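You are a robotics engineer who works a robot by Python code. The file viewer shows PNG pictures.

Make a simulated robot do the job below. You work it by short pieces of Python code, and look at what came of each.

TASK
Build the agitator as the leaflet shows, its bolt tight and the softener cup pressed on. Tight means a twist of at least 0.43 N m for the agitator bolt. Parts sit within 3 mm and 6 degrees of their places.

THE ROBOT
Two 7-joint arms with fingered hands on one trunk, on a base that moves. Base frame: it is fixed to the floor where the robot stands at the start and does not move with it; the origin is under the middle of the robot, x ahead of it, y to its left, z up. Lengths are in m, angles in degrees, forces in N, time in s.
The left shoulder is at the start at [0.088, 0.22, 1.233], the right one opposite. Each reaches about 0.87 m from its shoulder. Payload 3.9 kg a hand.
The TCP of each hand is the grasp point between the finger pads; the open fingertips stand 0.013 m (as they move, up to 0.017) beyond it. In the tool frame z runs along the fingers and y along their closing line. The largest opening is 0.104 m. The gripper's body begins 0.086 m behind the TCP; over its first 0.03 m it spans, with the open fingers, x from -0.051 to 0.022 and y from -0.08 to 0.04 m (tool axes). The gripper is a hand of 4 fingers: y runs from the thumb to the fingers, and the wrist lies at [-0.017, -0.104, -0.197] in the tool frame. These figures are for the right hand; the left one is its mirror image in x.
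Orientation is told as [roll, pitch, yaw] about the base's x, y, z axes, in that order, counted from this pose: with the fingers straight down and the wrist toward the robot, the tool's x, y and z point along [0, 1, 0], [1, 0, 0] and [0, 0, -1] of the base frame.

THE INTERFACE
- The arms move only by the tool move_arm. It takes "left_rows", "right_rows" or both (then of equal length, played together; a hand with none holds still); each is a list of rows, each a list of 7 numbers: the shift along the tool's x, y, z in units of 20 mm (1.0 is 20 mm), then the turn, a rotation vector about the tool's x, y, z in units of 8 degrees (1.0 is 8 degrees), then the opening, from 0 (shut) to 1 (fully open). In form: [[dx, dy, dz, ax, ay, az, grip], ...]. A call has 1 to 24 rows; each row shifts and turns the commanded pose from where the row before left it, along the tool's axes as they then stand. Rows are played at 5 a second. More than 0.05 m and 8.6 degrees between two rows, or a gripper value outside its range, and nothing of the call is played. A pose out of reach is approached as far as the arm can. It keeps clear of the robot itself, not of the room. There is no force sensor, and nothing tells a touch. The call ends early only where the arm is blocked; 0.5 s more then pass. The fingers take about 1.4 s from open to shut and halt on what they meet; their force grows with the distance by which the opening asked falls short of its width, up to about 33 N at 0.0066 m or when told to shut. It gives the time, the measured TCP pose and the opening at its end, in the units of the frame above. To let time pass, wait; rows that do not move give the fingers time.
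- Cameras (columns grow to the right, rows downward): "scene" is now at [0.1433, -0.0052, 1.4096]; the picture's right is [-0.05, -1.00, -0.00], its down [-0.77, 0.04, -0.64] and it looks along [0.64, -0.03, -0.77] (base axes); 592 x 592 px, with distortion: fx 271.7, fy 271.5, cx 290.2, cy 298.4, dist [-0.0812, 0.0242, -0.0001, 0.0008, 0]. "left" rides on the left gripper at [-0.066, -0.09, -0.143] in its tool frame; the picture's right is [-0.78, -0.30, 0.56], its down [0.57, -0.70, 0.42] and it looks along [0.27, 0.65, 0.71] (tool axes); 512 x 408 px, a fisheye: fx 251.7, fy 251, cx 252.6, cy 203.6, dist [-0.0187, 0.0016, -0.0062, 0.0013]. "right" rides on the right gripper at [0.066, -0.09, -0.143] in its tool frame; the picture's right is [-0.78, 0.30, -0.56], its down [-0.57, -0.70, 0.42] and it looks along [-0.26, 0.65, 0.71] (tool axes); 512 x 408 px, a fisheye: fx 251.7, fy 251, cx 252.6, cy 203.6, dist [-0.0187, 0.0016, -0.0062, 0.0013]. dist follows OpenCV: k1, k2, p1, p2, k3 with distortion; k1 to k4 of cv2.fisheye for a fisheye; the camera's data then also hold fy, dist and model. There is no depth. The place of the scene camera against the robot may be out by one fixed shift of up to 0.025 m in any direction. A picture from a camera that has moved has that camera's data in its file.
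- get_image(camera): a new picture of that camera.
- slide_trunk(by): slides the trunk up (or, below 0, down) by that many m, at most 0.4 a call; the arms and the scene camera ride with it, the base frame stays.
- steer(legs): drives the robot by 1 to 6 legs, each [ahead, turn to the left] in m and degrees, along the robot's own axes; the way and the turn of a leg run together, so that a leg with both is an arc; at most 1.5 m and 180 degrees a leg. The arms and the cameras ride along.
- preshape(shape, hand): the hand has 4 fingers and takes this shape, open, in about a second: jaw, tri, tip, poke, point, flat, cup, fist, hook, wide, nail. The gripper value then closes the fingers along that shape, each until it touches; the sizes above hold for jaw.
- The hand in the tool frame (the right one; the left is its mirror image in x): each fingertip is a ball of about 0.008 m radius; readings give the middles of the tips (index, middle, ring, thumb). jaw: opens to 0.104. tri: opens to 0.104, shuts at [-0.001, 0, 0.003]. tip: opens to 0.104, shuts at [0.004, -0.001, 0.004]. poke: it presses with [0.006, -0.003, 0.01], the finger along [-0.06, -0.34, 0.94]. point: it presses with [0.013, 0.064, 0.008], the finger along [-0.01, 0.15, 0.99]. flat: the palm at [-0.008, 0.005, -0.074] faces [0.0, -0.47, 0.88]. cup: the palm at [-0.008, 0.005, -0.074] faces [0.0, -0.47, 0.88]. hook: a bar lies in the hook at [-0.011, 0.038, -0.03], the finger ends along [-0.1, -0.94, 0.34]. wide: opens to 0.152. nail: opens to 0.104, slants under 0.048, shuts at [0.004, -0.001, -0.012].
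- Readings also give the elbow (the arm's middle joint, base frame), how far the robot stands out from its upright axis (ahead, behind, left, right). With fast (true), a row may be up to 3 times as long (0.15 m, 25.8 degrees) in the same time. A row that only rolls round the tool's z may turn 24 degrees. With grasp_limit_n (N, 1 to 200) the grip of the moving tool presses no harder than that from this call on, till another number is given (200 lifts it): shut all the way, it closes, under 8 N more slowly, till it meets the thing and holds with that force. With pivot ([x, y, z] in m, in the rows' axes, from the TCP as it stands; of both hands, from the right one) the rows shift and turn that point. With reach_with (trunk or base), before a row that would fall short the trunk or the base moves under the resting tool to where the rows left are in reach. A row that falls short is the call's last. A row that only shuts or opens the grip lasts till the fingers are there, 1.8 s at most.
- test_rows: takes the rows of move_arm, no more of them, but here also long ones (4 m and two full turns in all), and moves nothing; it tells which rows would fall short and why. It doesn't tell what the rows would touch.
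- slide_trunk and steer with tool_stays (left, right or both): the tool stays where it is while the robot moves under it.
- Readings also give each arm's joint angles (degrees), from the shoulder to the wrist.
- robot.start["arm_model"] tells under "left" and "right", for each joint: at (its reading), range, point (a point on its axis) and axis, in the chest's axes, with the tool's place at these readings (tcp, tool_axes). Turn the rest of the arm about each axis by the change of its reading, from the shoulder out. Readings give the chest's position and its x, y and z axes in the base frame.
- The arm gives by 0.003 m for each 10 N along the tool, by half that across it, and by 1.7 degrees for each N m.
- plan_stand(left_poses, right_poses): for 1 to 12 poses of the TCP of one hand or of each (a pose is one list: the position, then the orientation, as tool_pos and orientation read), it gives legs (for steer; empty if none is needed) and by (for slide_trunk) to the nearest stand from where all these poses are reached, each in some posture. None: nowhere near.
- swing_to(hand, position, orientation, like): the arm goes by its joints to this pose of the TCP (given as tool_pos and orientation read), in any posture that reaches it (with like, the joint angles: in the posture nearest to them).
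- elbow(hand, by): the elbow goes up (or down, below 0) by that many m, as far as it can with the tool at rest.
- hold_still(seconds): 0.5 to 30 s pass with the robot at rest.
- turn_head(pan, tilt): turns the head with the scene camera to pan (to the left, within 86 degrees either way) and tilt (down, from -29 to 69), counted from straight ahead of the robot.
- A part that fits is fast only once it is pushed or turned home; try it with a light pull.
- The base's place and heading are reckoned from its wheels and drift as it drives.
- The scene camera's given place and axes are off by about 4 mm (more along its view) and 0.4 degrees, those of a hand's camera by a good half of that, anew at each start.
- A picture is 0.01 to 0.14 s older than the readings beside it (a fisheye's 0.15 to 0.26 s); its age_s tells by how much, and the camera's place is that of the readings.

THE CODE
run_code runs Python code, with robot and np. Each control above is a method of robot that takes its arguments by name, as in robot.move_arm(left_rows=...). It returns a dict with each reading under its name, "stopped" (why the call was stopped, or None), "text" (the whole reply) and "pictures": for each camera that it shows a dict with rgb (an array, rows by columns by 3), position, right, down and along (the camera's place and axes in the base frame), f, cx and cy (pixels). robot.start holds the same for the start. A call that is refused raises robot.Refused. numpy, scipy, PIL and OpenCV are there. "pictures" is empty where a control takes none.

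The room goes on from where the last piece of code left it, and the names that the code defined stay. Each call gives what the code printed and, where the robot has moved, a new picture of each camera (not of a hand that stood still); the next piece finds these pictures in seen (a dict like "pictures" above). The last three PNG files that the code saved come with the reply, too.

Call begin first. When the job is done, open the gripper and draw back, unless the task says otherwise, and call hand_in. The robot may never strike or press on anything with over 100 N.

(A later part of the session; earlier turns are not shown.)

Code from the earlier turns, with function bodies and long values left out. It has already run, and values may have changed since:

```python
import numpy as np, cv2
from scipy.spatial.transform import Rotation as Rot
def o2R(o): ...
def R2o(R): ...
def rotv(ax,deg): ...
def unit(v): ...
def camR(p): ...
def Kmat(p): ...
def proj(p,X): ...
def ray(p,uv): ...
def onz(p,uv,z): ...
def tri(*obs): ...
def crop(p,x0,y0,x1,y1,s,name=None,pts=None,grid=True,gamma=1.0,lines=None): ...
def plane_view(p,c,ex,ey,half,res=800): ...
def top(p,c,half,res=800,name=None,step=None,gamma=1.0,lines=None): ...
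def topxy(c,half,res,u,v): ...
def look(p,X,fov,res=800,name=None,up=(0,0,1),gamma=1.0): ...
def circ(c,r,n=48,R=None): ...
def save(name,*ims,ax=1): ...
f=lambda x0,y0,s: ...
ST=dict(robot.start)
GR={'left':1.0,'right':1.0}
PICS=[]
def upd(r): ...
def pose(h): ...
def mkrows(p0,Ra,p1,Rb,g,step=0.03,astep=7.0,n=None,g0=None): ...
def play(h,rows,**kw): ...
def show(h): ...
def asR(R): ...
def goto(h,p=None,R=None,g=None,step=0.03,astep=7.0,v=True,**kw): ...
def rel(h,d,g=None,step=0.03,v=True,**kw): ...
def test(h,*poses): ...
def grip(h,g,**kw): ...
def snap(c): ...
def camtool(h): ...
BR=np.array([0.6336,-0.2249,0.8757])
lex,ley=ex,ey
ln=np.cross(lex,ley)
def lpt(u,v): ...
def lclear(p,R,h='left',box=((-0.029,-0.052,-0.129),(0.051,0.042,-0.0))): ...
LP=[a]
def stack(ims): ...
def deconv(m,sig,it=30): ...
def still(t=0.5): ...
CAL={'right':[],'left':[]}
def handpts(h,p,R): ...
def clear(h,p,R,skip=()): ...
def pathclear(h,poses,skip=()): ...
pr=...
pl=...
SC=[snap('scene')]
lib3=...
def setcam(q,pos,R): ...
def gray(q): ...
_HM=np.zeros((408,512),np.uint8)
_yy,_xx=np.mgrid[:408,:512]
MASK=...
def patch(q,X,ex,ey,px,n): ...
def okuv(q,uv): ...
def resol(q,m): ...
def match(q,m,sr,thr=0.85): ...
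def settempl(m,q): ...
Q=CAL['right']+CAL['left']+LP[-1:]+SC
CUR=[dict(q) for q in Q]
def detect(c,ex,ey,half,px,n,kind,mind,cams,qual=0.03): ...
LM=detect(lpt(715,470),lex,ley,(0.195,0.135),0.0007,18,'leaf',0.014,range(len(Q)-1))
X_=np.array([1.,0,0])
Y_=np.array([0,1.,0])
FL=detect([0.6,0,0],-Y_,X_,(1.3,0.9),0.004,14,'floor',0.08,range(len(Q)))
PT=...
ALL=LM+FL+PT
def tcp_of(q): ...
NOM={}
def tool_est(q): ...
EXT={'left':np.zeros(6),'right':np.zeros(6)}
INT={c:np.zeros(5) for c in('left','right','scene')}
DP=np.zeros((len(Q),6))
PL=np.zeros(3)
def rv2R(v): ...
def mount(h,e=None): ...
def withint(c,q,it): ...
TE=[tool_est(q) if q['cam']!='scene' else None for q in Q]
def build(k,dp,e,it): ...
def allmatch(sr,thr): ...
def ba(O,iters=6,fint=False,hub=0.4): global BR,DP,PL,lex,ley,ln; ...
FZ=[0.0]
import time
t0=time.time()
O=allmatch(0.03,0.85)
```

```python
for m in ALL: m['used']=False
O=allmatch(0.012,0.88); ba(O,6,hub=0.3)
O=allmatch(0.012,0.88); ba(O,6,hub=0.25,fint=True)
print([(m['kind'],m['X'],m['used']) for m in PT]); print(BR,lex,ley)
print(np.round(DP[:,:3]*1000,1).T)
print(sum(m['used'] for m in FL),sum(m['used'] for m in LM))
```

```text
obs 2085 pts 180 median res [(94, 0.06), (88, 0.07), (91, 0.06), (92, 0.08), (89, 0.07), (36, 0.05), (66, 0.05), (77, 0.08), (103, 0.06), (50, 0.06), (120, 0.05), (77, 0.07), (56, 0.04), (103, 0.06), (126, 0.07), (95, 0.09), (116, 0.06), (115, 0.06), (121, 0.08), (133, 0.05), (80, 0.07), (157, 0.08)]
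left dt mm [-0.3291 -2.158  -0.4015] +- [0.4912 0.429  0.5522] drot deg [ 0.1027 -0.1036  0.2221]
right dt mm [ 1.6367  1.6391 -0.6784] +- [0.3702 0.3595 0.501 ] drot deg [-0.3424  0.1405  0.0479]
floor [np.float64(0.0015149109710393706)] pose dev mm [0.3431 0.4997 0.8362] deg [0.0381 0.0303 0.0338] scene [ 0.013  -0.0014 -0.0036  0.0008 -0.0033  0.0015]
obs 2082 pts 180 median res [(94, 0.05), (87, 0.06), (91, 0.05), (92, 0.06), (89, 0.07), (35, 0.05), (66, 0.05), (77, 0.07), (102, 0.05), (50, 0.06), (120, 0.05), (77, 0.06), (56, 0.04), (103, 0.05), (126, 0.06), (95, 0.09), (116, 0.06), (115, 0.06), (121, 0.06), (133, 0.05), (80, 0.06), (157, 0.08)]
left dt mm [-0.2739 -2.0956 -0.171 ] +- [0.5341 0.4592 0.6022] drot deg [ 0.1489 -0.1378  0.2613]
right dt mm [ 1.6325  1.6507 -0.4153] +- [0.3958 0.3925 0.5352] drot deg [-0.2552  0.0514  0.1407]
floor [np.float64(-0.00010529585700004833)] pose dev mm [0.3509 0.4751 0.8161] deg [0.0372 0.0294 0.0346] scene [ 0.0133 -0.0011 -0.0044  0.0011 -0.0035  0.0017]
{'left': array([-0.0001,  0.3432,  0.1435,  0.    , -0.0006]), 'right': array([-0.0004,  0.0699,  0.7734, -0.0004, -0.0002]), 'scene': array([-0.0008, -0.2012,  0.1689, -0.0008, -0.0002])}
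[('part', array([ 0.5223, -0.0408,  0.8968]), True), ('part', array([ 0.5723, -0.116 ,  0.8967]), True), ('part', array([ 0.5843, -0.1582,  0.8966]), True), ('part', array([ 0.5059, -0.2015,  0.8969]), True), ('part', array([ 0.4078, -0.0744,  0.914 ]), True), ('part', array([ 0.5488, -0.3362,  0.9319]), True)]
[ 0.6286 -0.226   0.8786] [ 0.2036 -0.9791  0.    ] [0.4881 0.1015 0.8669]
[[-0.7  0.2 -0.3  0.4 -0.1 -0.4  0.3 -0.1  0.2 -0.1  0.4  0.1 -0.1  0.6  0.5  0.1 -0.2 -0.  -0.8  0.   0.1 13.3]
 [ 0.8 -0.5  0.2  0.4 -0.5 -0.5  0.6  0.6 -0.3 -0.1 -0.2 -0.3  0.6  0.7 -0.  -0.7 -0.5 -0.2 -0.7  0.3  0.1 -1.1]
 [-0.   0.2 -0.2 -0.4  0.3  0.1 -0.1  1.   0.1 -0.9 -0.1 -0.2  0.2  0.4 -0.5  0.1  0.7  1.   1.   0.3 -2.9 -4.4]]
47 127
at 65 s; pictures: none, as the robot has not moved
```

```python
MAP=[m for m in LM+FL if m['used']]
for m in MAP:
    if m['kind']=='leaf': m['ex'],m['ey']=lex,ley
    settempl(m,CUR[m['ref']])
SCD=DP[-1].copy(); scR=camR(Q[-1]); SCE=(scR.T@SCD[:3],scR.T@SCD[3:])
def fix(q,v=True,use=True):
    h=q['cam']; gray(q)
    if h=='scene':
        p0=q['position']+SCD[:3]; Rb=rv2R(SCD[3:])@camR(q); t=np.zeros(3); Rc=np.eye(3); s=np.r_[[0.002]*3,[0.003]*3]
    else:
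        p0,Rb=tool_est(q); t,Rc=mount(h); s=np.r_[[0.0006]*3,[0.0008]*3]
    def B(dp): R=rv2R(dp[3:])@Rb; return withint(setcam(q,p0+dp[:3]+R@t,R@Rc),q,INT[h])
    dp=np.zeros(6); c=B(dp); n=0; med=0; sd=s
    if use:
        ob=[(m['X'],match(c,m,0.02,0.9)) for m in MAP]; ob=[o for o in ob if o[1] is not None]; n=len(ob)
        if n>=3:
            X=np.array([o[0] for o in ob]); U=np.array([o[1] for o in ob]); hub=2.0
            for it in range(10):
                r=proj(B(dp),X)-U; J=np.stack([(proj(B(dp+np.eye(6)[a]*1e-6),X)-U-r)/1e-6 for a in range(6)],2)
                w=1/0.15**2/(1+(np.linalg.norm(r,axis=1)/hub)**2); hub=max(0.2,hub*0.6)
                H=np.einsum('n,nia,nib->ab',w,J,J)+np.diag(1/s**2); dp=dp-np.linalg.solve(H,np.einsum('n,nia,ni->a',w,J,r)+dp/s**2)
            med=np.median(np.linalg.norm(r,axis=1)); sd=np.sqrt(np.diag(np.linalg.inv(H))); c=B(dp)
    c['tp']=p0+dp[:3]; c['tR']=rv2R(dp[3:])@Rb
    if v: print(f"[{h} #{q.get('id')}] n={n} res={med:.2f} corr mm",np.round(dp[:3]*1000,1),'sd',np.round(sd[:3]*1000,2),'tool',c['tp'],np.round(R2o(c['tR']),2) if h!='scene' else '')
    return c
def see(*hs,t=0.5,v=True):
    if t: still(t)
    r=[fix(snap(h),v) for h in hs]; return r[0] if len(r)==1 else r
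c=fix(Q[5]); c=fix(Q[12]); c=fix(Q[15])
C=CUR
save('a.png',crop(C[3],30,45,190,245,4.5),crop(C[2],20,0,180,200,4.5))
save('b.png',crop(C[12],80,215,230,365,5),crop(C[5],160,200,290,330,6))
```

```text
[right #16] n=32 res=0.05 corr mm [-0.4 -0.5  0.1] sd [0.17 0.11 0.12] tool [ 0.4998 -0.2807  1.0016] [ -0.02   0.09 -29.88]
[right #23] n=52 res=0.05 corr mm [0.1 0.6 0.2] sd [0.2  0.11 0.1 ] tool [ 0.5202 -0.3579  1.0311] [ 0.06  0.19 -0.  ]
[left #26] n=92 res=0.12 corr mm [ 0.1 -0.8  0.1] sd [0.12 0.09 0.12] tool [0.5214 0.1201 1.1277] [ -0.14   0.11 -39.97]
at 65 s; pictures: a.png, b.png
```

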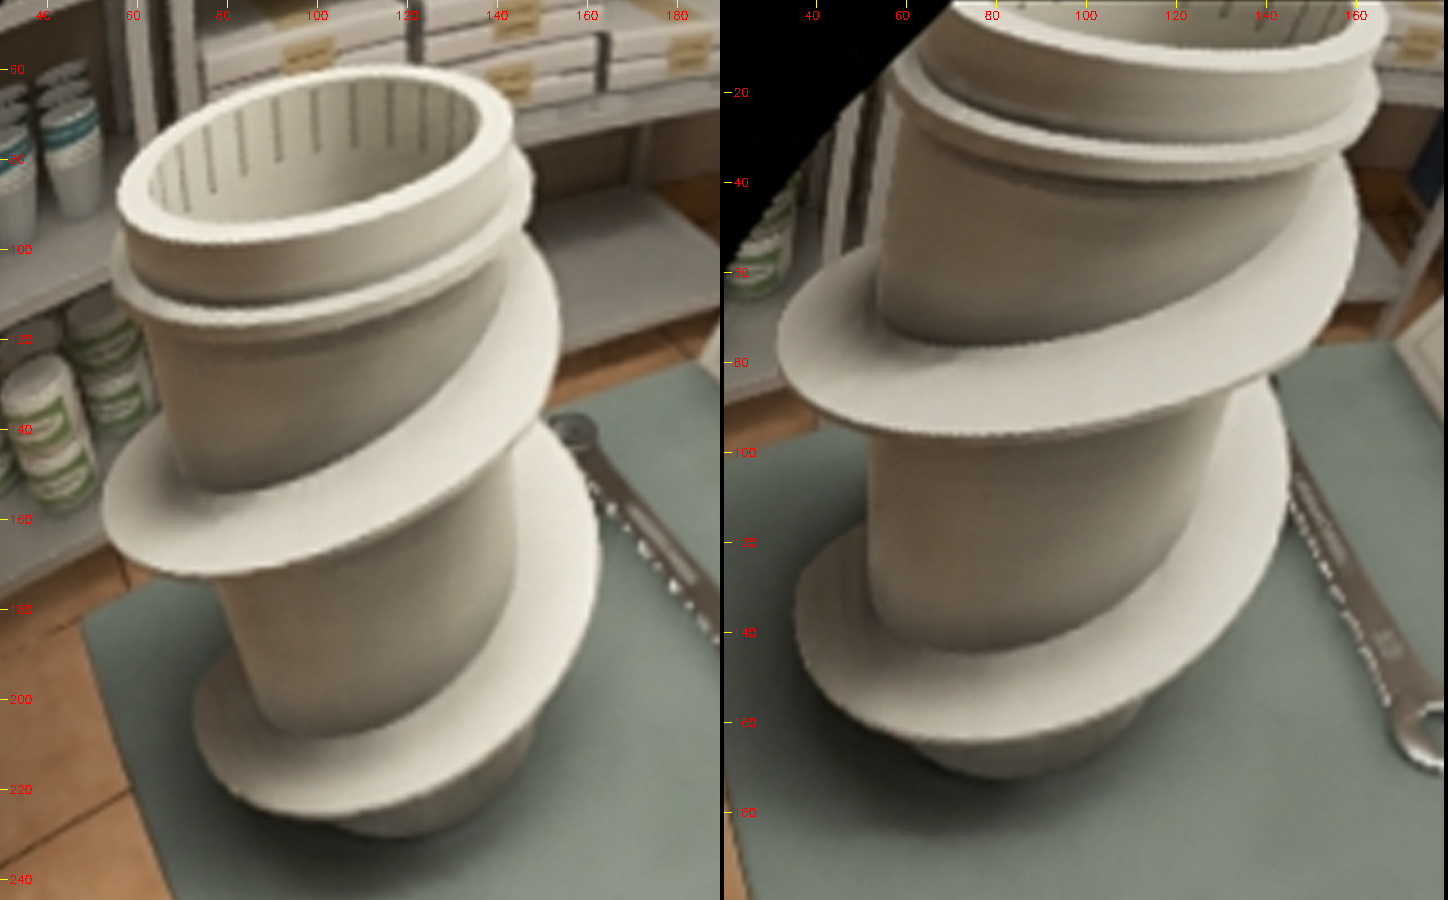

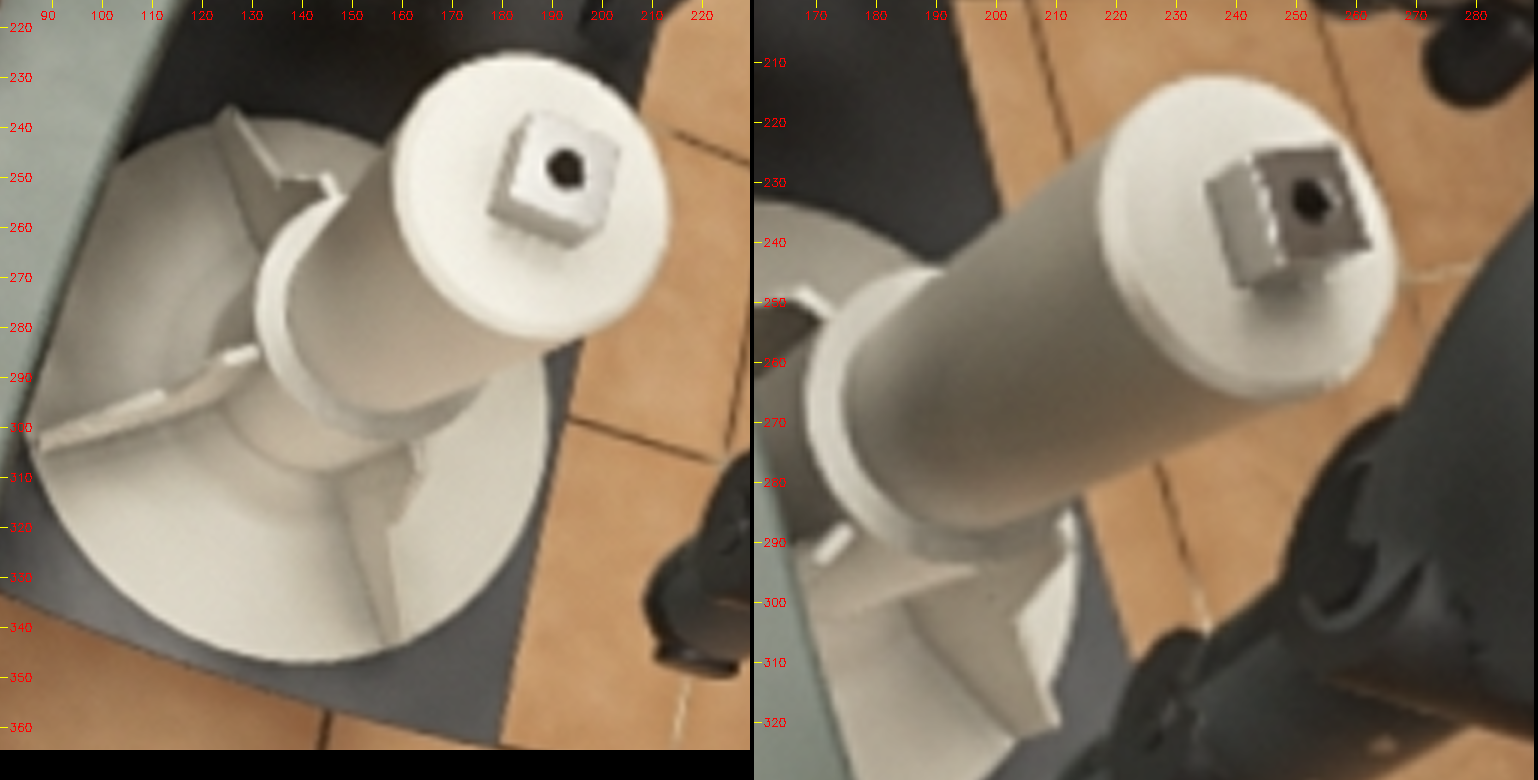

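```python
lib4 = r'''
from scipy.ndimage import map_coordinates
def sampl(q,uv):
    if 'f32' not in q: q['f32']=q['rgb'].astype(np.float32)
    s=uv.shape[:-1]; u=uv.reshape(-1,1,2).astype(np.float32)
    out=np.concatenate([cv2.remap(q['f32'],u[i:i+30000,:,0],u[i:i+30000,:,1],cv2.INTER_CUBIC) for i in range(0,len(u),30000)])
    return out.reshape(*s,3)
def efit(model,x0,cams,srs=(4,2.5,1.5,1.2),sig=None,v=True,ming=6,mask=False):
    """model(x,cam) -> list of 3D polylines; edges are sought along their normals"""
    x=np.array(x0,float); x0=x.copy(); sig=np.ones(len(x)) if sig is None else np.array(sig,float)
    def P(x): return [[proj(q,L) for L in model(x,q)] for q in cams]
    def flat(U): return np.concatenate([(u[1:]+u[:-1])/2 for w in U for u in w])
    for sr in srs:
        U=P(x); tg=[]; ns=[]; ws=[]
        for q,w in zip(cams,U):
            for u in w:
                m=(u[1:]+u[:-1])/2; t=u[1:]-u[:-1]; t/=np.linalg.norm(t,axis=1)[:,None]+1e-12; n=np.stack([t[:,1],-t[:,0]],1)
                s=np.arange(-sr-0.5,sr+0.51,0.125); I=sum(sampl(q,m[:,None]+s[None,:,None]*n[:,None]+k*t[:,None]) for k in(-0.7,0,0.7))/3
                G=np.linalg.norm(I[:,8:]-I[:,:-8],axis=2)/np.sqrt(3); ss=s[4:-4]; j=G.argmax(1); g=G.max(1)
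                ok=(j>0)&(j<len(ss)-1)&(g>ming); Hh,Ww=q['rgb'].shape[:2]
                ins=(m[:,0]>3)&(m[:,1]>3)&(m[:,0]<Ww-4)&(m[:,1]<Hh-4); ok&=ins
                if mask and q['cam'] in MASK: ok&=MASK[q['cam']][np.clip(m[:,1],0,Hh-1).astype(int),np.clip(m[:,0],0,Ww-1).astype(int)]==0
                Wt=np.clip(G-0.7*g[:,None],0,None)*(abs(ss[None]-ss[j][:,None])<1); off=(Wt*ss).sum(1)/(Wt.sum(1)+1e-9)
                tg.append(m+off[:,None]*n); ns.append(n); ws.append(ok*np.minimum(g/30,1))
        tg=np.concatenate(tg); ns=np.concatenate(ns); ws=np.concatenate(ws)
        for it in range(4):
            F=lambda x:((flat(P(x))-tg)*ns).sum(1); r=F(x); J=np.stack([(F(x+np.eye(len(x))[a]*1e-6)-r)/1e-6 for a in range(len(x))],1)
            w=ws/0.4**2/(1+(r/(0.2*sr))**2); H=J.T@(J*w[:,None])+np.diag(1/sig**2); x=x-np.linalg.solve(H,J.T@(w*r)+(x-x0)/sig**2)
    if v: print('fit',x,'sd*1000',np.round(np.sqrt(np.diag(np.linalg.inv(H)))*1000,2),'n',int((ws>0).sum()),'/',len(ws),'med',round(float(np.median(abs(r[ws>0]))),2))
    return x
def overlay(q,Ls,s=None,pad=8,size=520,gamma=1.0,draw=True,grid=True):
    U=[proj(q,L) for L in Ls]; A=np.concatenate(U); c=(A.min(0)+A.max(0))/2; h=(A.max(0)-A.min(0)).max()/2+pad
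    h=int(h); c=np.round(c)
    return crop(q,c[0]-h,c[1]-h,c[0]+h,c[1]+h,size/(2*h),lines=U if draw else None,gamma=gamma,grid=grid)
def arc(c,r,q,half=80,n=24,far=False,R=None):
    d=q['position']-np.array(c)
    if R is not None: d=R.T@d
    a=np.arctan2(d[1],d[0])+(np.pi if far else 0); t=a+np.radians(np.linspace(-half,half,n)); P_=np.stack([r*np.cos(t),r*np.sin(t),0*t],1)
    return np.array(c)+(P_ if R is None else P_@R.T)
def silh(c,r,z0,z1,q,n=12,R=None):
    d=q['position']-np.array(c)
    if R is not None: d=R.T@d
    a=np.arctan2(d[1],d[0]); b=np.arccos(min(1,r/np.hypot(d[0],d[1]))); z=np.linspace(z0,z1,n)
    out=[np.stack([r*np.cos(a+s*b)+0*z,r*np.sin(a+s*b)+0*z,z],1) for s in(1,-1)]
    return [np.array(c)+(o if R is None else o@R.T) for o in out]
def seg(a,b,n=8): return np.linspace(np.array(a,float),np.array(b,float),n)
def ngon(c,af,ang,k=4,n=6,trim=0.1):
    r=af/2/np.cos(np.pi/k); V=[np.array(c)+r*np.array([np.cos(ang+(2*i+1)*np.pi/k),np.sin(ang+(2*i+1)*np.pi/k),0]) for i in range(k+1)]
    return [seg(V[i]+(V[i+1]-V[i])*trim,V[i+1]-(V[i+1]-V[i])*trim,n) for i in range(k)]
'''
open('lib4.py','w').write(lib4); exec(lib4)
C=CUR
print(tri((C[3],(99.5,77.5)),(C[21],(244.5,323.5))))
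mA=lambda x,q:[circ(x[:3],x[3]),circ(x[:3],x[4])]
cams=[C[3],C[21],C[9],C[10]]+[C[k] for k in (14,15,16,17,18)]
x0=np.r_[tri((C[3],(99.5,77.5)),(C[21],(244.5,323.5)))[0],0.035,0.042]
save('a.png',*[overlay(q,mA(x0,q),size=310) for q in cams[:5]]); save('b.png',*[overlay(q,mA(x0,q),size=310) for q in cams[5:]])
```

```text
(array([0.3968, 0.0521, 1.0642]), [[-0.9, 1.0], [-0.2, -0.7]])
at 65 s; pictures: a.png, b.png
```

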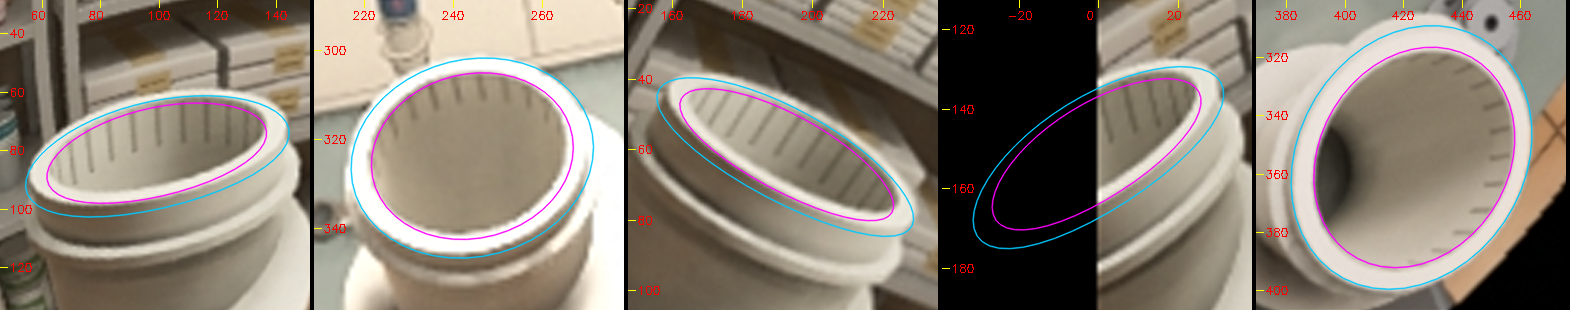

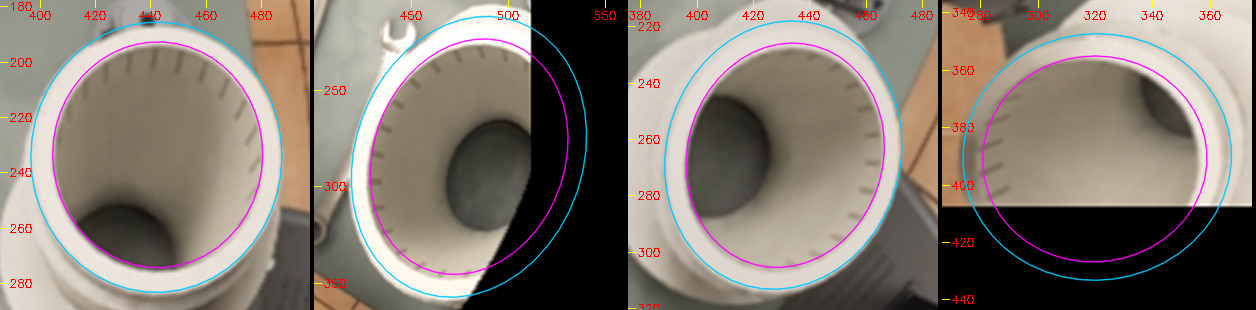

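```python
x0=[0.398,0.0525,1.0655,0.034,0.041]
cams=[C[3],C[9]]+[C[k] for k in (14,15,16,17,18)]
xa=efit(mA,x0,cams,srs=(2.5,2,1.5,1.2))
A0=xa[:3]
# collar, body, foot
mA2=lambda x,q:[arc([*A0[:2],x[0]],x[1],q,70),arc([*A0[:2],x[2]],x[1],q,70),arc([*A0[:2],x[3]],x[4],q,30)]+silh([*A0[:2],0],x[4],0.985,1.0,q)
x2=[1.051,0.045,1.047,0.885,0.040]
save('a.png',*[overlay(q,mA(xa,q)+mA2(x2,q),size=750,pad=12) for q in (C[3],C[2])])
pc=[C[k] for k in(5,12,6,11)]
mP=lambda x,q:ngon([x[0],x[1],x[2]],x[3],x[4])+[circ([x[0],x[1],x[2]],x[5],16)]+[arc([x[0],x[1],x[6]],x[7],q,70,far=True)]+silh([x[0],x[1],0],x[8],0.82,0.9,q)+[arc([x[0],x[1],x[9]],x[10],q,70)]
xp=[0.5488,-0.3362,0.9319,0.019,np.radians(11),0.004,0.917,0.031,0.0325,0.765,0.043]
save('b.png',*[overlay(q,mP(xp,q),size=520) for q in pc[:3]])
```

```text
fit [0.3965 0.0538 1.0665 0.0346 0.0412] sd*1000 [0.04 0.03 0.05 0.03 0.04] n 541 / 672 med 0.24
at 65 s; pictures: a.png, b.png
```

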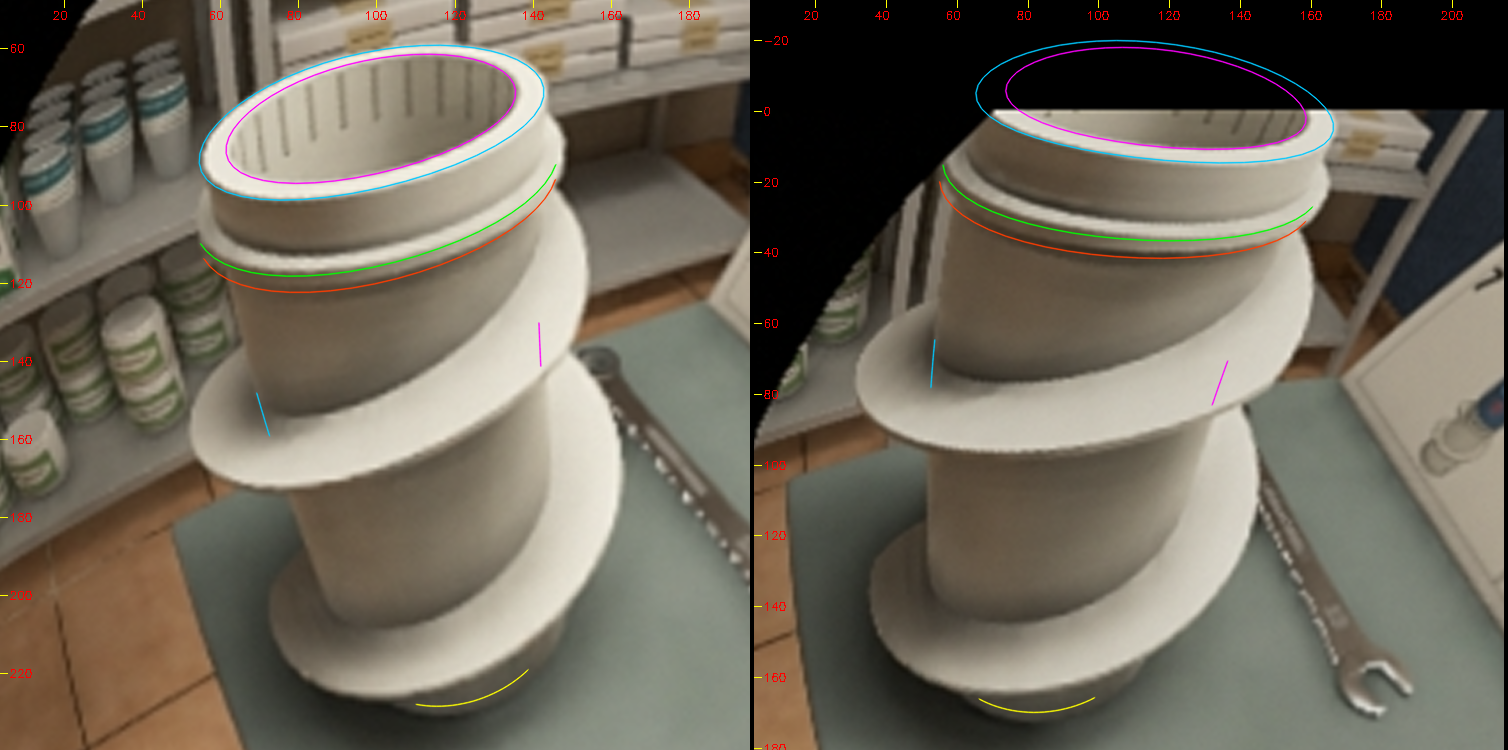

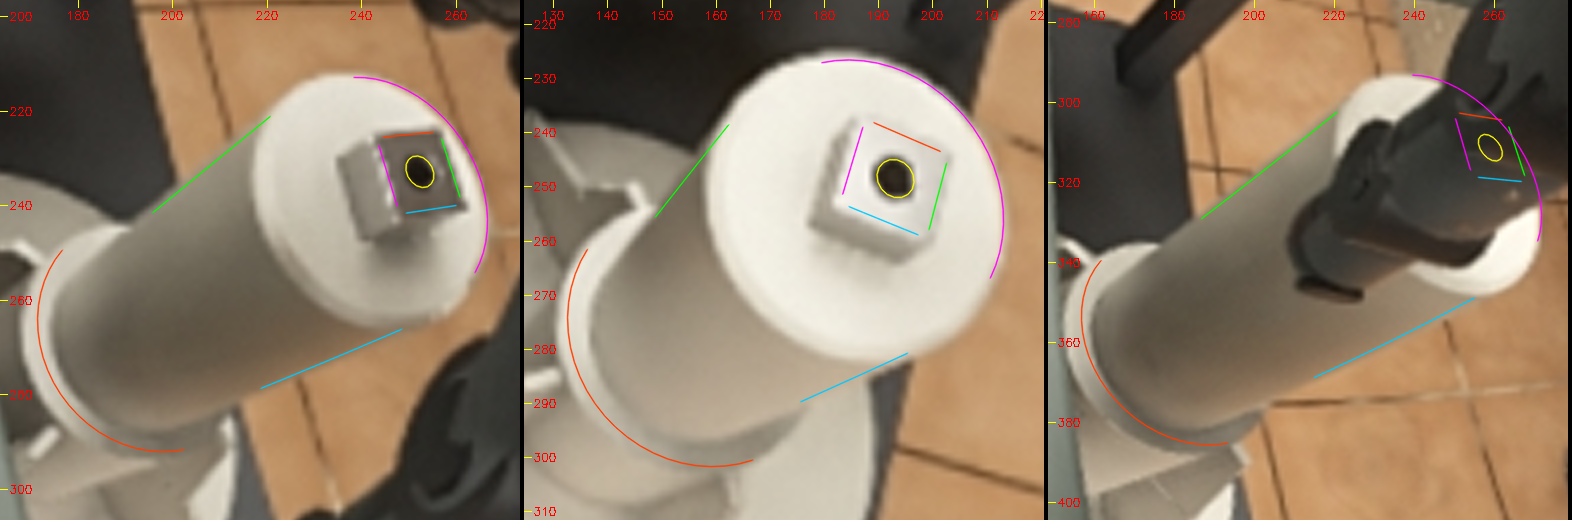

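```python
mA2=lambda x,q:[arc([*A0[:2],x[0]],x[1],q,70),arc([*A0[:2],x[2]],x[3],q,25),arc([*A0[:2],x[4]],xa[4],q,60)]+silh([*A0[:2],0],x[3],0.945,0.965,q)+silh([*A0[:2],0],x[1],x[0]-0.003,x[0]-0.001,q,3)
x2=efit(mA2,[1.0525,0.045,0.883,0.041,1.0525],[C[3],C[2],C[9]],srs=(1.5,1.2,1.2))
xp=efit(mP,[0.5488,-0.3362,0.9319,0.020,np.radians(11),0.004,0.917,0.0315,0.033,0.757,0.043],pc[:2],srs=(2,1.5,1.2))
print(np.degrees(xp[4]))
save('a.png',*[overlay(q,mP(xp,q),size=520) for q in pc[:2]],overlay(C[2],mA2(x2,C[2]),size=520))
cc=[C[k] for k in(1,2,3,4,0)]
def pins(x): return [np.array([x[0]+x[9]*np.cos(x[10]+i*np.pi/2),x[1]+x[9]*np.sin(x[10]+i*np.pi/2),0]) for i in range(4)]
mC=lambda x,q:[circ(x[:3],x[3],16),circ(x[:3],x[4],32),circ([x[0],x[1],x[5]],x[6])]+ngon([x[0],x[1],x[7]],x[8],x[11])+[circ(p+[0,0,x[12]],0.002,8) for p in pins(x)]
xc=[0.4078,-0.0744,0.914,0.004,0.0145,0.886,0.0325,0.902,0.035,0.025,np.radians(0),np.radians(20),0.899]
save('b.png',*[overlay(q,mC(xc,q),size=520,pad=4) for q in cc[:3]])
mR=lambda x,q:[circ([x[0],x[1],x[2]],x[3]),circ([x[0],x[1],x[2]],x[4]),circ([x[0],x[1],x[5]],x[6])]
xr=[0.418,-0.185,0.896,0.0155,0.019,0.886,0.0365]
save('c.png',*[overlay(q,mR(xr,q),size=520,pad=4) for q in (C[0],C[1],C[5])])
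```

```text
fit [1.0517 0.0442 0.8822 0.0414 1.0528] sd*1000 [0.13 0.15 0.26 0.12 0.07] n 245 / 285 med 0.21
fit [ 0.5488 -0.3359  0.9316  0.0218  0.2044  0.0043  0.9137  0.0333  0.0337  0.7499  0.0441] sd*1000 [ 0.17  0.15  0.34  0.26 26.3   0.11  0.6   0.38  0.17  1.34  0.34] n 194 / 208 med 0.18
11.708938547045008
at 65 s; pictures: a.png, b.png, c.png
```

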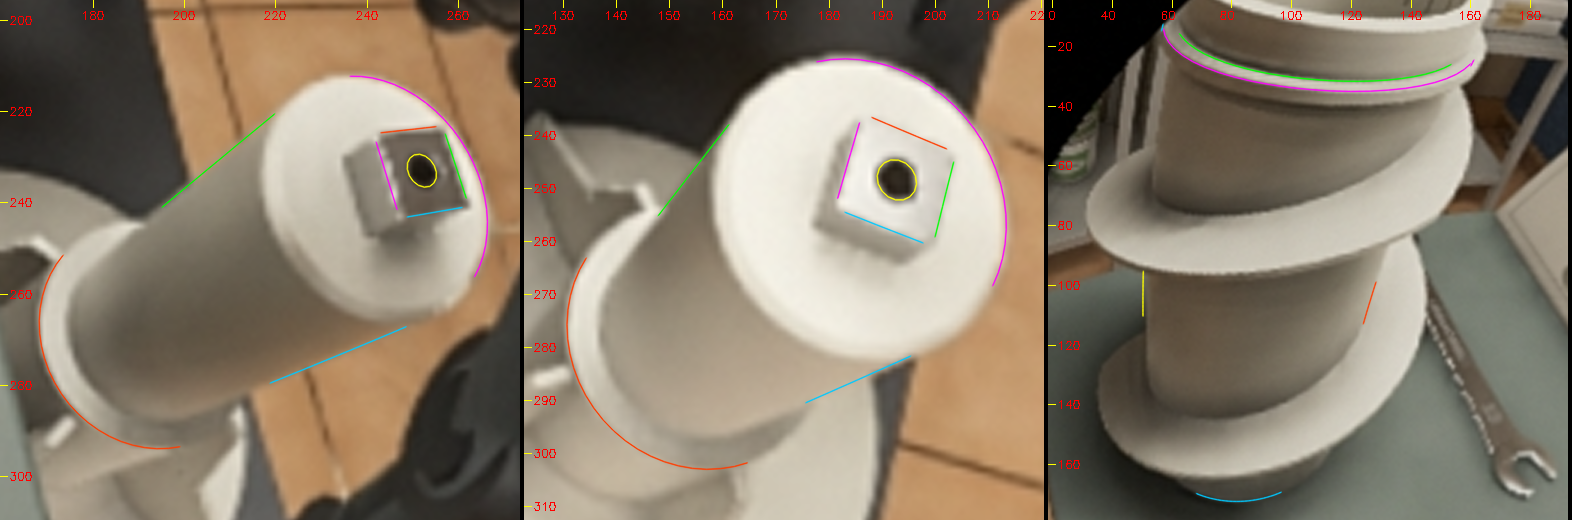

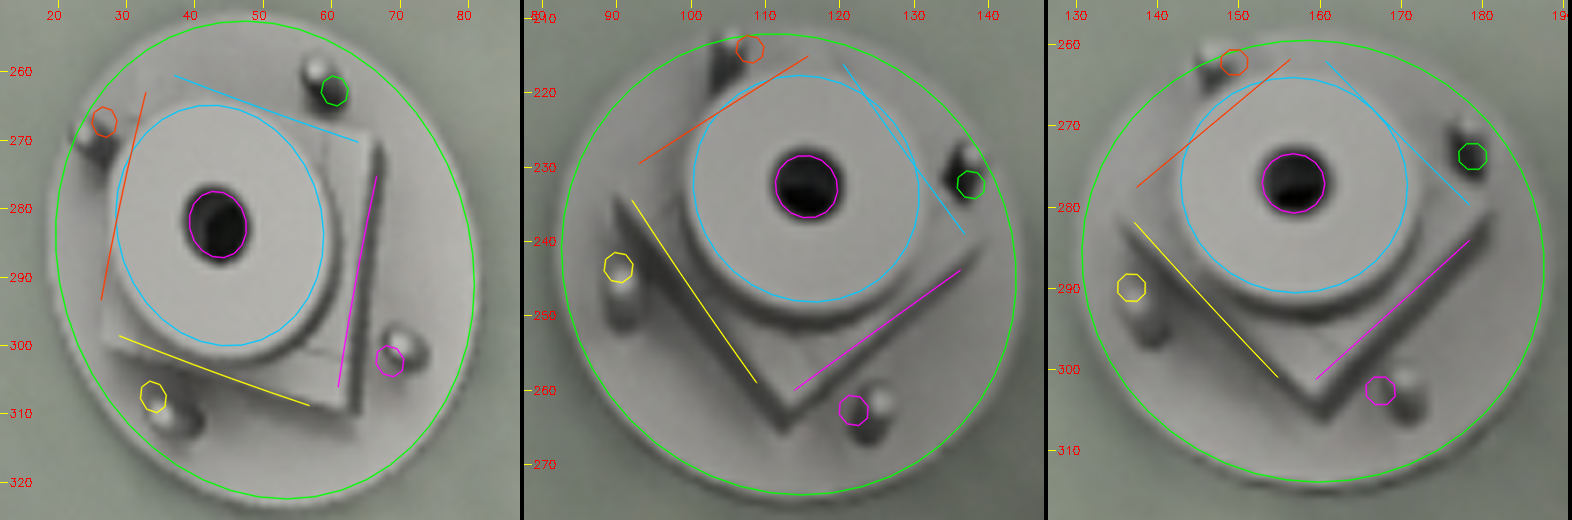

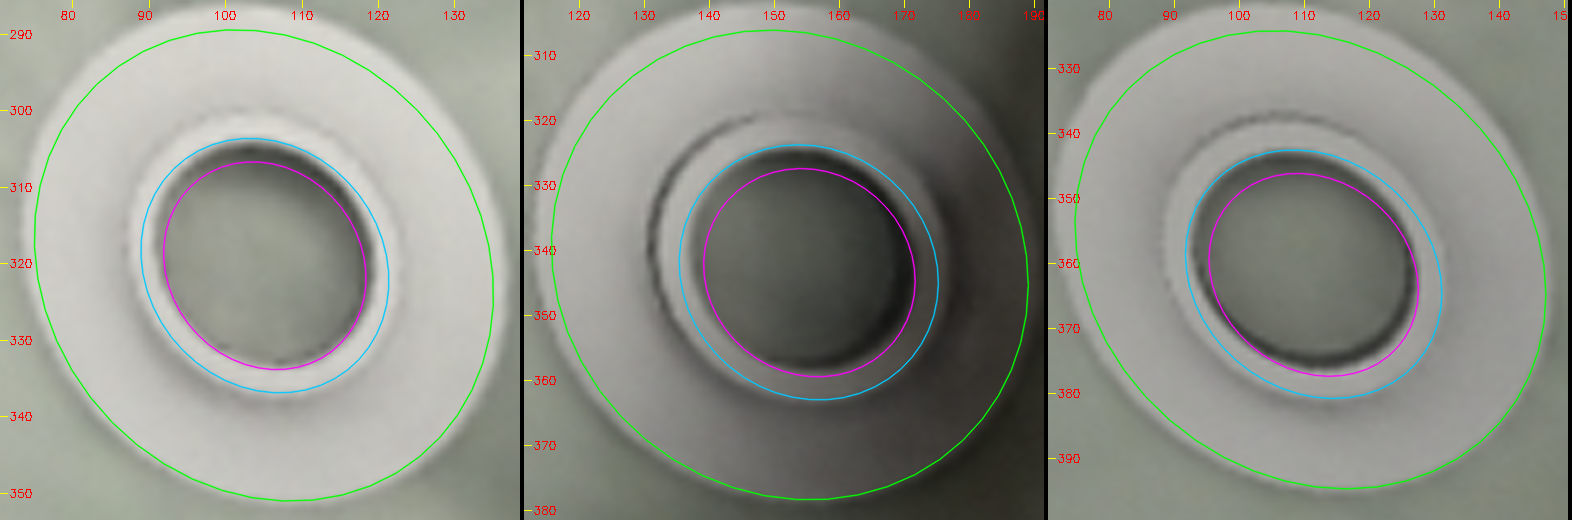

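```python
xc=efit(mC,[0.4078,-0.0744,0.914,0.0044,0.0155,0.886,0.0335,0.900,0.037,0.026,np.radians(4),np.radians(20),0.8985],cc,srs=(1.5,1.2,1.2),ming=5); print(np.degrees(xc[10:12]))
xr=efit(mR,[0.420,-0.184,0.893,0.0165,0.021,0.885,0.0395],[C[k] for k in(0,1,2,4,5,12)],srs=(2,1.5,1.2),ming=4)
save('a.png',*[overlay(q,mC(xc,q),size=520,pad=4) for q in cc[:2]],overlay(C[1],mR(xr,C[1]),size=520,pad=4))
mB=lambda x,q:[circ(x[:3],x[3])]
bc=[C[k] for k in(0,1,4,5,12,2)]
xb=efit(mB,[0.5115,-0.1335,0.912,0.018],bc,srs=(4,3,1.5,1.2))
save('b.png',*[overlay(q,mB(xb,q),size=520,pad=12) for q in (C[12],C[5],C[2])])
mU=lambda x,q:[circ(x[:3],x[3]),circ(x[:3],x[4]),arc([x[0],x[1],0.8822],x[5],q,60)]
uc=[C[k] for k in(5,12,6,11)]
xu=efit(mU,[0.765,-0.301,0.963,0.0425,0.045,0.045],uc,srs=(4,3,1.5,1.2))
save('c.png',*[overlay(q,mU(xu,q),size=520,pad=6) for q in uc[:3]])
```

```text
fit [ 0.4077 -0.0747  0.9148  0.0046  0.0157  0.8884  0.0333  0.9044  0.0358  0.025   0.0628  0.4321  0.8979] sd*1000 [0.04 0.12 0.36 0.05 0.05 0.41 0.06 0.48 0.16 0.11 3.99 7.54 0.46] n 663 / 740 med 0.16
[ 3.5993 24.7571]
fit [ 0.4196 -0.1842  0.892   0.0169  0.0214  0.8842  0.039 ] sd*1000 [0.03 0.03 0.16 0.03 0.04 0.27 0.05] n 848 / 864 med 0.16
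fit [ 0.5116 -0.1346  0.9142  0.02  ] sd*1000 [0.1  0.06 0.23 0.04] n 287 / 288 med 0.15
fit [ 0.7665 -0.299   0.9643  0.0439  0.0439  0.0457] sd*1000 [0.33 0.13 0.19 0.11 0.11 0.3 ] n 402 / 476 med 0.13
at 65 s; pictures: a.png, b.png, c.png
```

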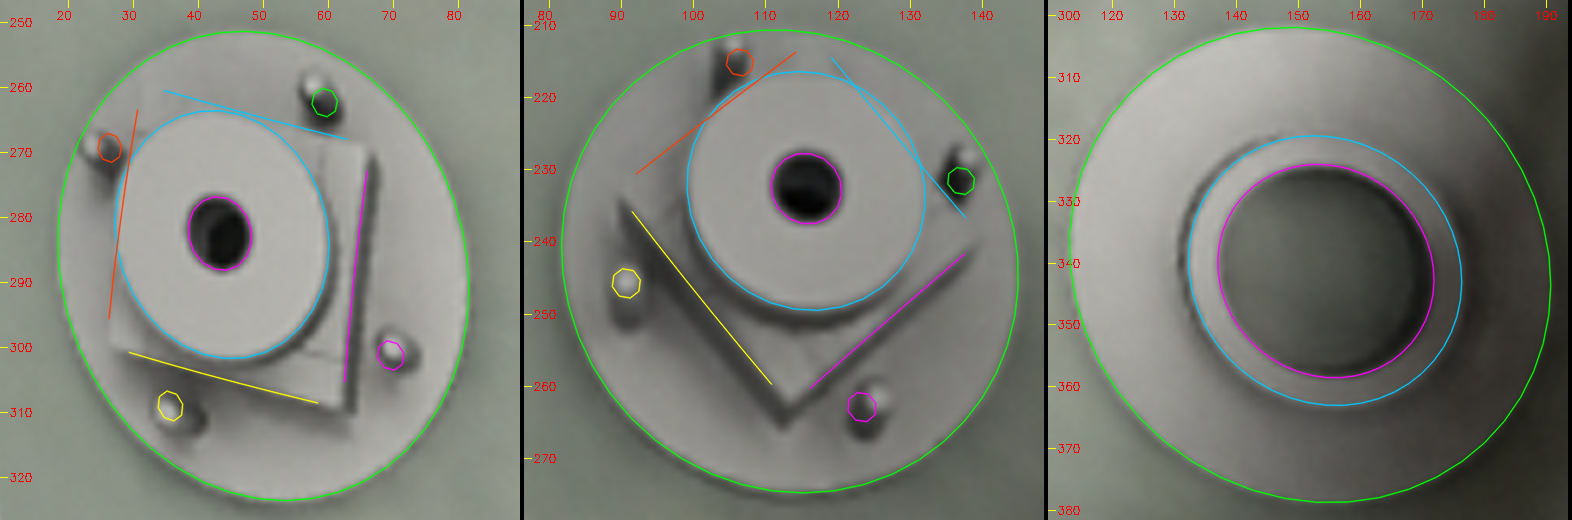

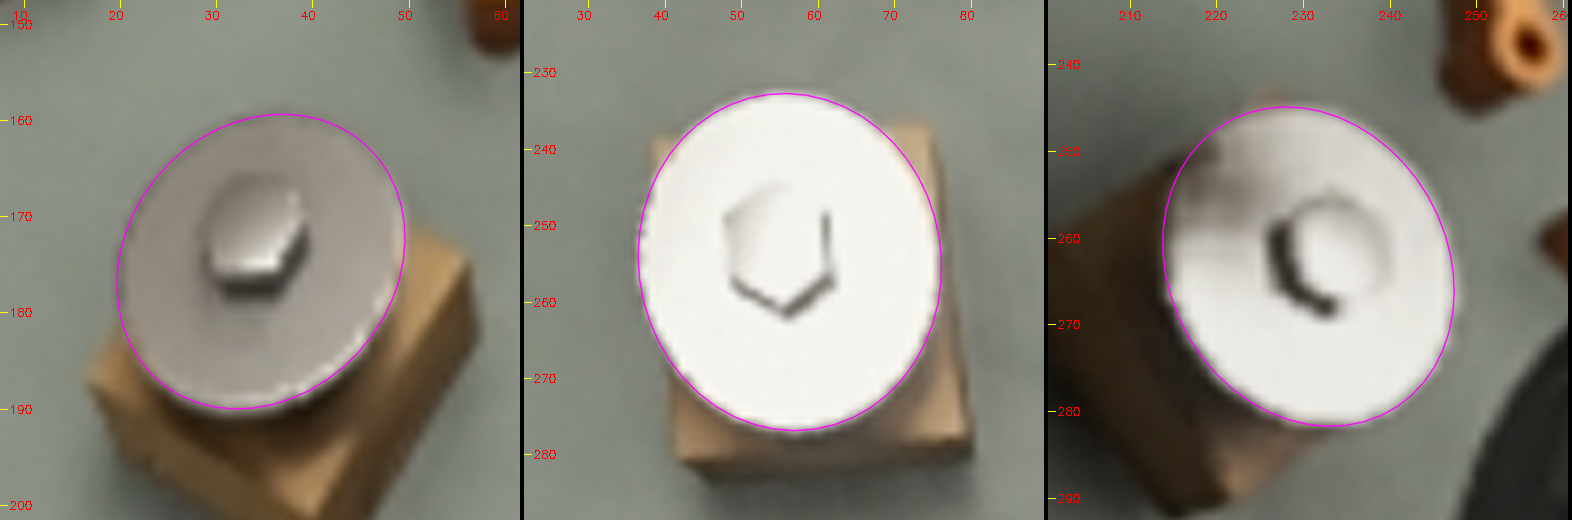

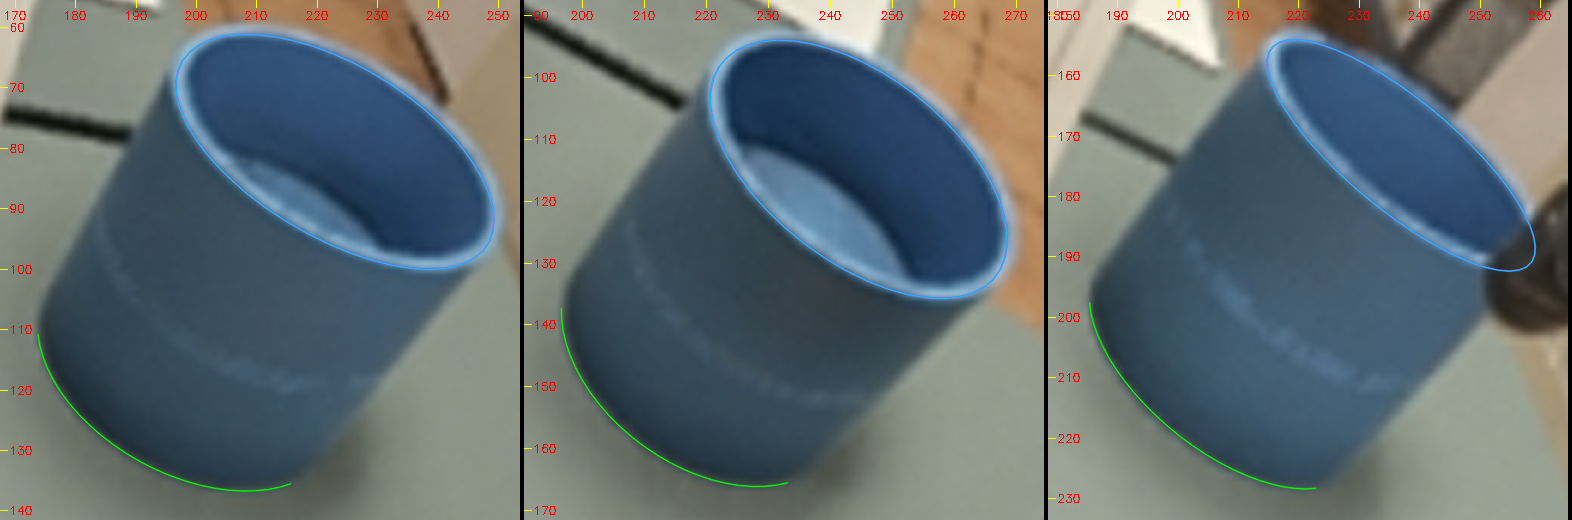

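```python
TZ=0.883
OBS={'auger':(np.array([0.3965,0.0538]),0.062,0.87,1.067),'post':(np.array([0.5488,-0.336]),0.034,0.5,0.932),'cup':(np.array([0.7665,-0.299]),0.046,0.87,0.965),'bolt':(np.array([0.5116,-0.1346]),0.026,0.87,0.921),'cam':(np.array([0.4077,-0.0747]),0.034,0.87,0.915)}
def hel(x,t0,t1,c=None,n=40):
    c=A0 if c is None else c; t=np.radians(np.linspace(t0,t1,n)); return np.stack([c[0]+x[0]*np.cos(t),c[1]+x[0]*np.sin(t),c[2]+x[1]+x[2]*t/2/np.pi],1)
mH=lambda x,q:[hel(x,-190,-30),hel(x,-540,-400)]
xh=efit(mH,[0.059,-0.047,0.07],[C[3],C[2],C[9]],srs=(5,4,3,2,1.2))
save('a.png',*[overlay(q,mH(xh,q)+[hel(xh,0,90,n=2)],size=520) for q in (C[3],C[2],C[9])])
save('b.png',*[top(C[k],[A0[0],A0[1],1.04],0.085,520) for k in (15,16,19)])
```

```text
fit [ 0.0612 -0.0316  0.084 ] sd*1000 [0.09 0.13 0.16] n 218 / 234 med 0.31
at 65 s; pictures: a.png, b.png
```

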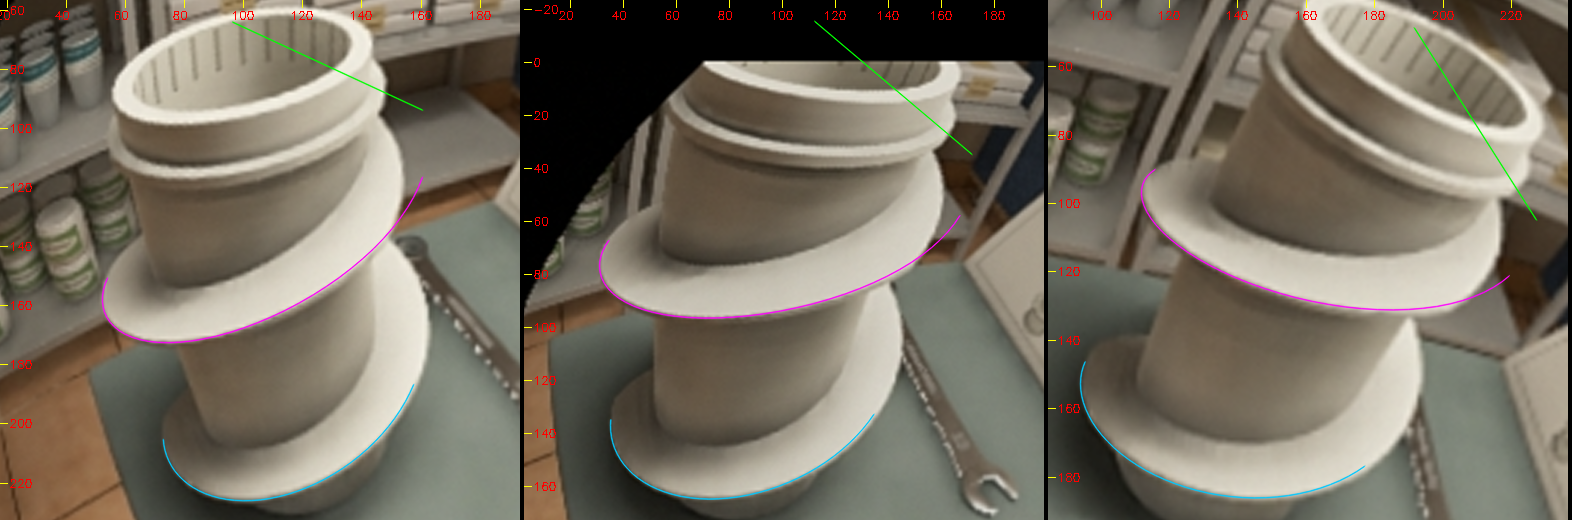

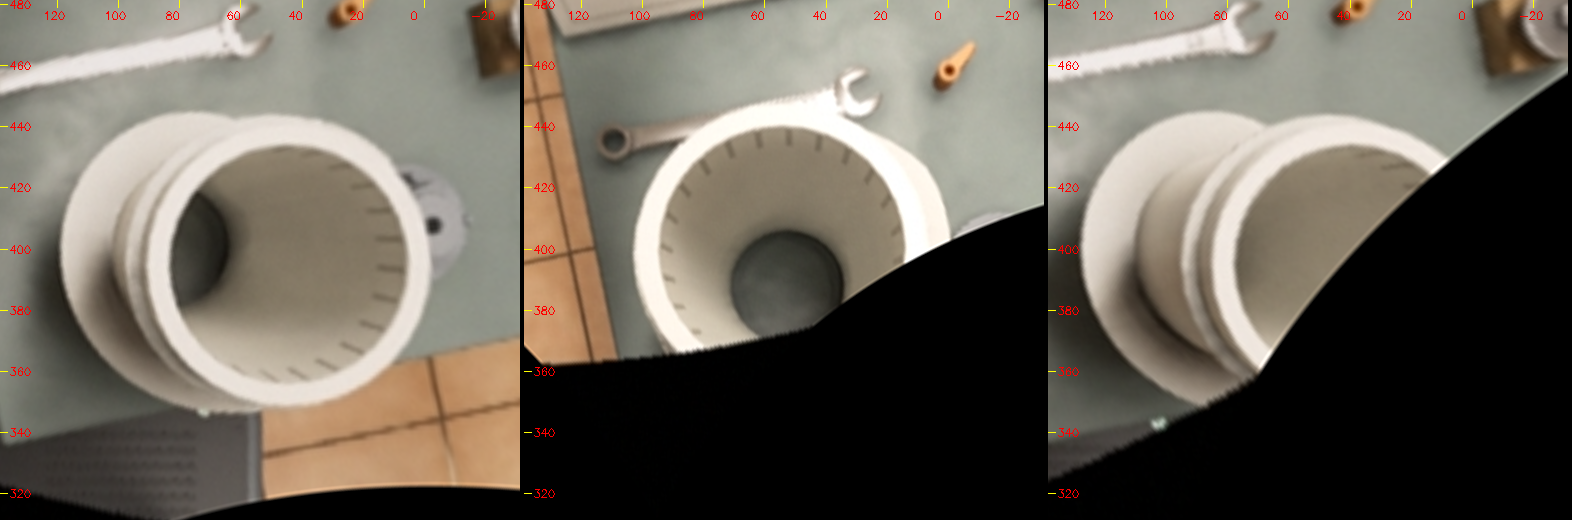

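```python
upd(robot.preshape(shape='tri',hand='right')); GR['right']=1.0; still(1.0)
print(ST['right_fingertips'],ST['right_finger_gap'],ST['left_finger_gap'],ST['left_fingertips'])
P0=np.array([0.5488,-0.3360,0])
for Y in (20,40):
    o=[0,0,Y]
    ps=[([0.50,-0.2,1.13],o),([A0[0],A0[1],1.13],o),([A0[0],A0[1],1.058],o),([A0[0],A0[1],1.14],o),([P0[0],P0[1],1.14],o),([P0[0],P0[1],0.926],o)]
    test('right',*ps)
```

```text
[[0.0123, 0.0591, 0.0042], [-0.0107, 0.0598, 0.0039], [-0.0296, -0.007, -0.054], [0.0002, -0.0604, 0.0007]] 0.1039 0.0942 [[-0.0112, 0.0589, 0.0032], [0.0105, 0.06, 0.0033], [0.0344, 0.0598, 0.0021], [-0.0002, -0.0598, 0.001]]
every row is in reach
right fingertips at the last pose, as now bent (base frame): [[0.601, -0.306, 0.922], [0.609, -0.327, 0.921], [0.553, -0.368, 0.979], [0.493, -0.358, 0.924]]
every row is in reach
right fingertips at the last pose, as now bent (base frame): [[0.587, -0.29, 0.922], [0.602, -0.307, 0.921], [0.563, -0.365, 0.979], [0.504, -0.376, 0.924]]
at 70 s; pictures: scene
```

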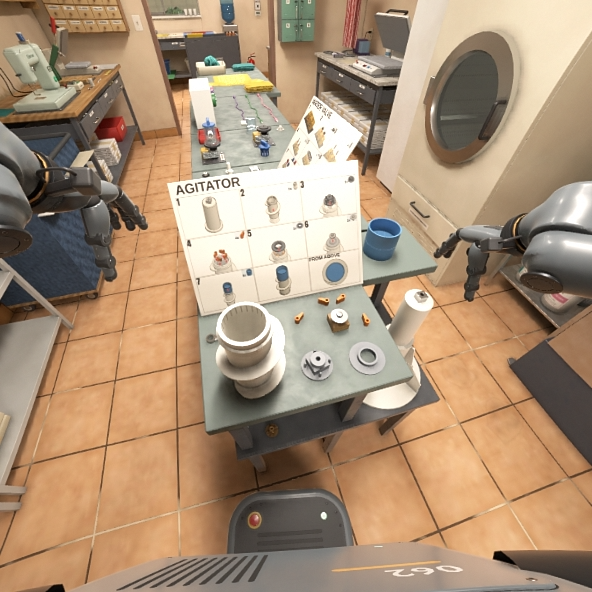

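```python
o=[0,0,30]
print(pathclear('right',[([0.50,-0.25,1.12],o),([A0[0],A0[1],1.11],o)]))
goto('right',[0.50,-0.25,1.12],o); goto('right',[A0[0],A0[1],1.11],o)
r,l=see('right','left')
save('a.png',overlay(r,mA(xa,r),size=700,pad=30))
```

```text
[('post', 0.084), ('auger', 0.028)]
right pos [0.5005, -0.251, 1.1192] ori [-0.2, -0.3, 30.2] gap 0.1039 q [51.9, 108.0, -42.0, 134.5, 98.1, -48.8, 19.0] elb [0.1108, -0.4946, 1.3244] t 73.1
   err mm [ 0.5 -1.  -0.8] deg 0.41
right pos [0.3964, 0.0525, 1.1097] ori [-0.2, 0.3, 30.0] gap 0.1038 q [55.5, 29.9, -48.6, 140.2, 43.3, -107.6, 63.6] elb [0.3358, -0.3062, 1.1085] t 76.2
   err mm [-0.1 -1.3 -0.3] deg 0.36
[right #32] n=50 res=0.09 corr mm [ 0.4 -0.4 -0.8] sd [0.17 0.13 0.12] tool [0.3968 0.0515 1.1089] [-0.05  0.2  30.07]
[left #33] n=132 res=0.08 corr mm [0.5 0.1 0.8] sd [0.12 0.06 0.08] tool [0.4983 0.2401 1.1425] [ 0.14 -0.09  0.33]
at 78 s; pictures: scene, right, a.png
```

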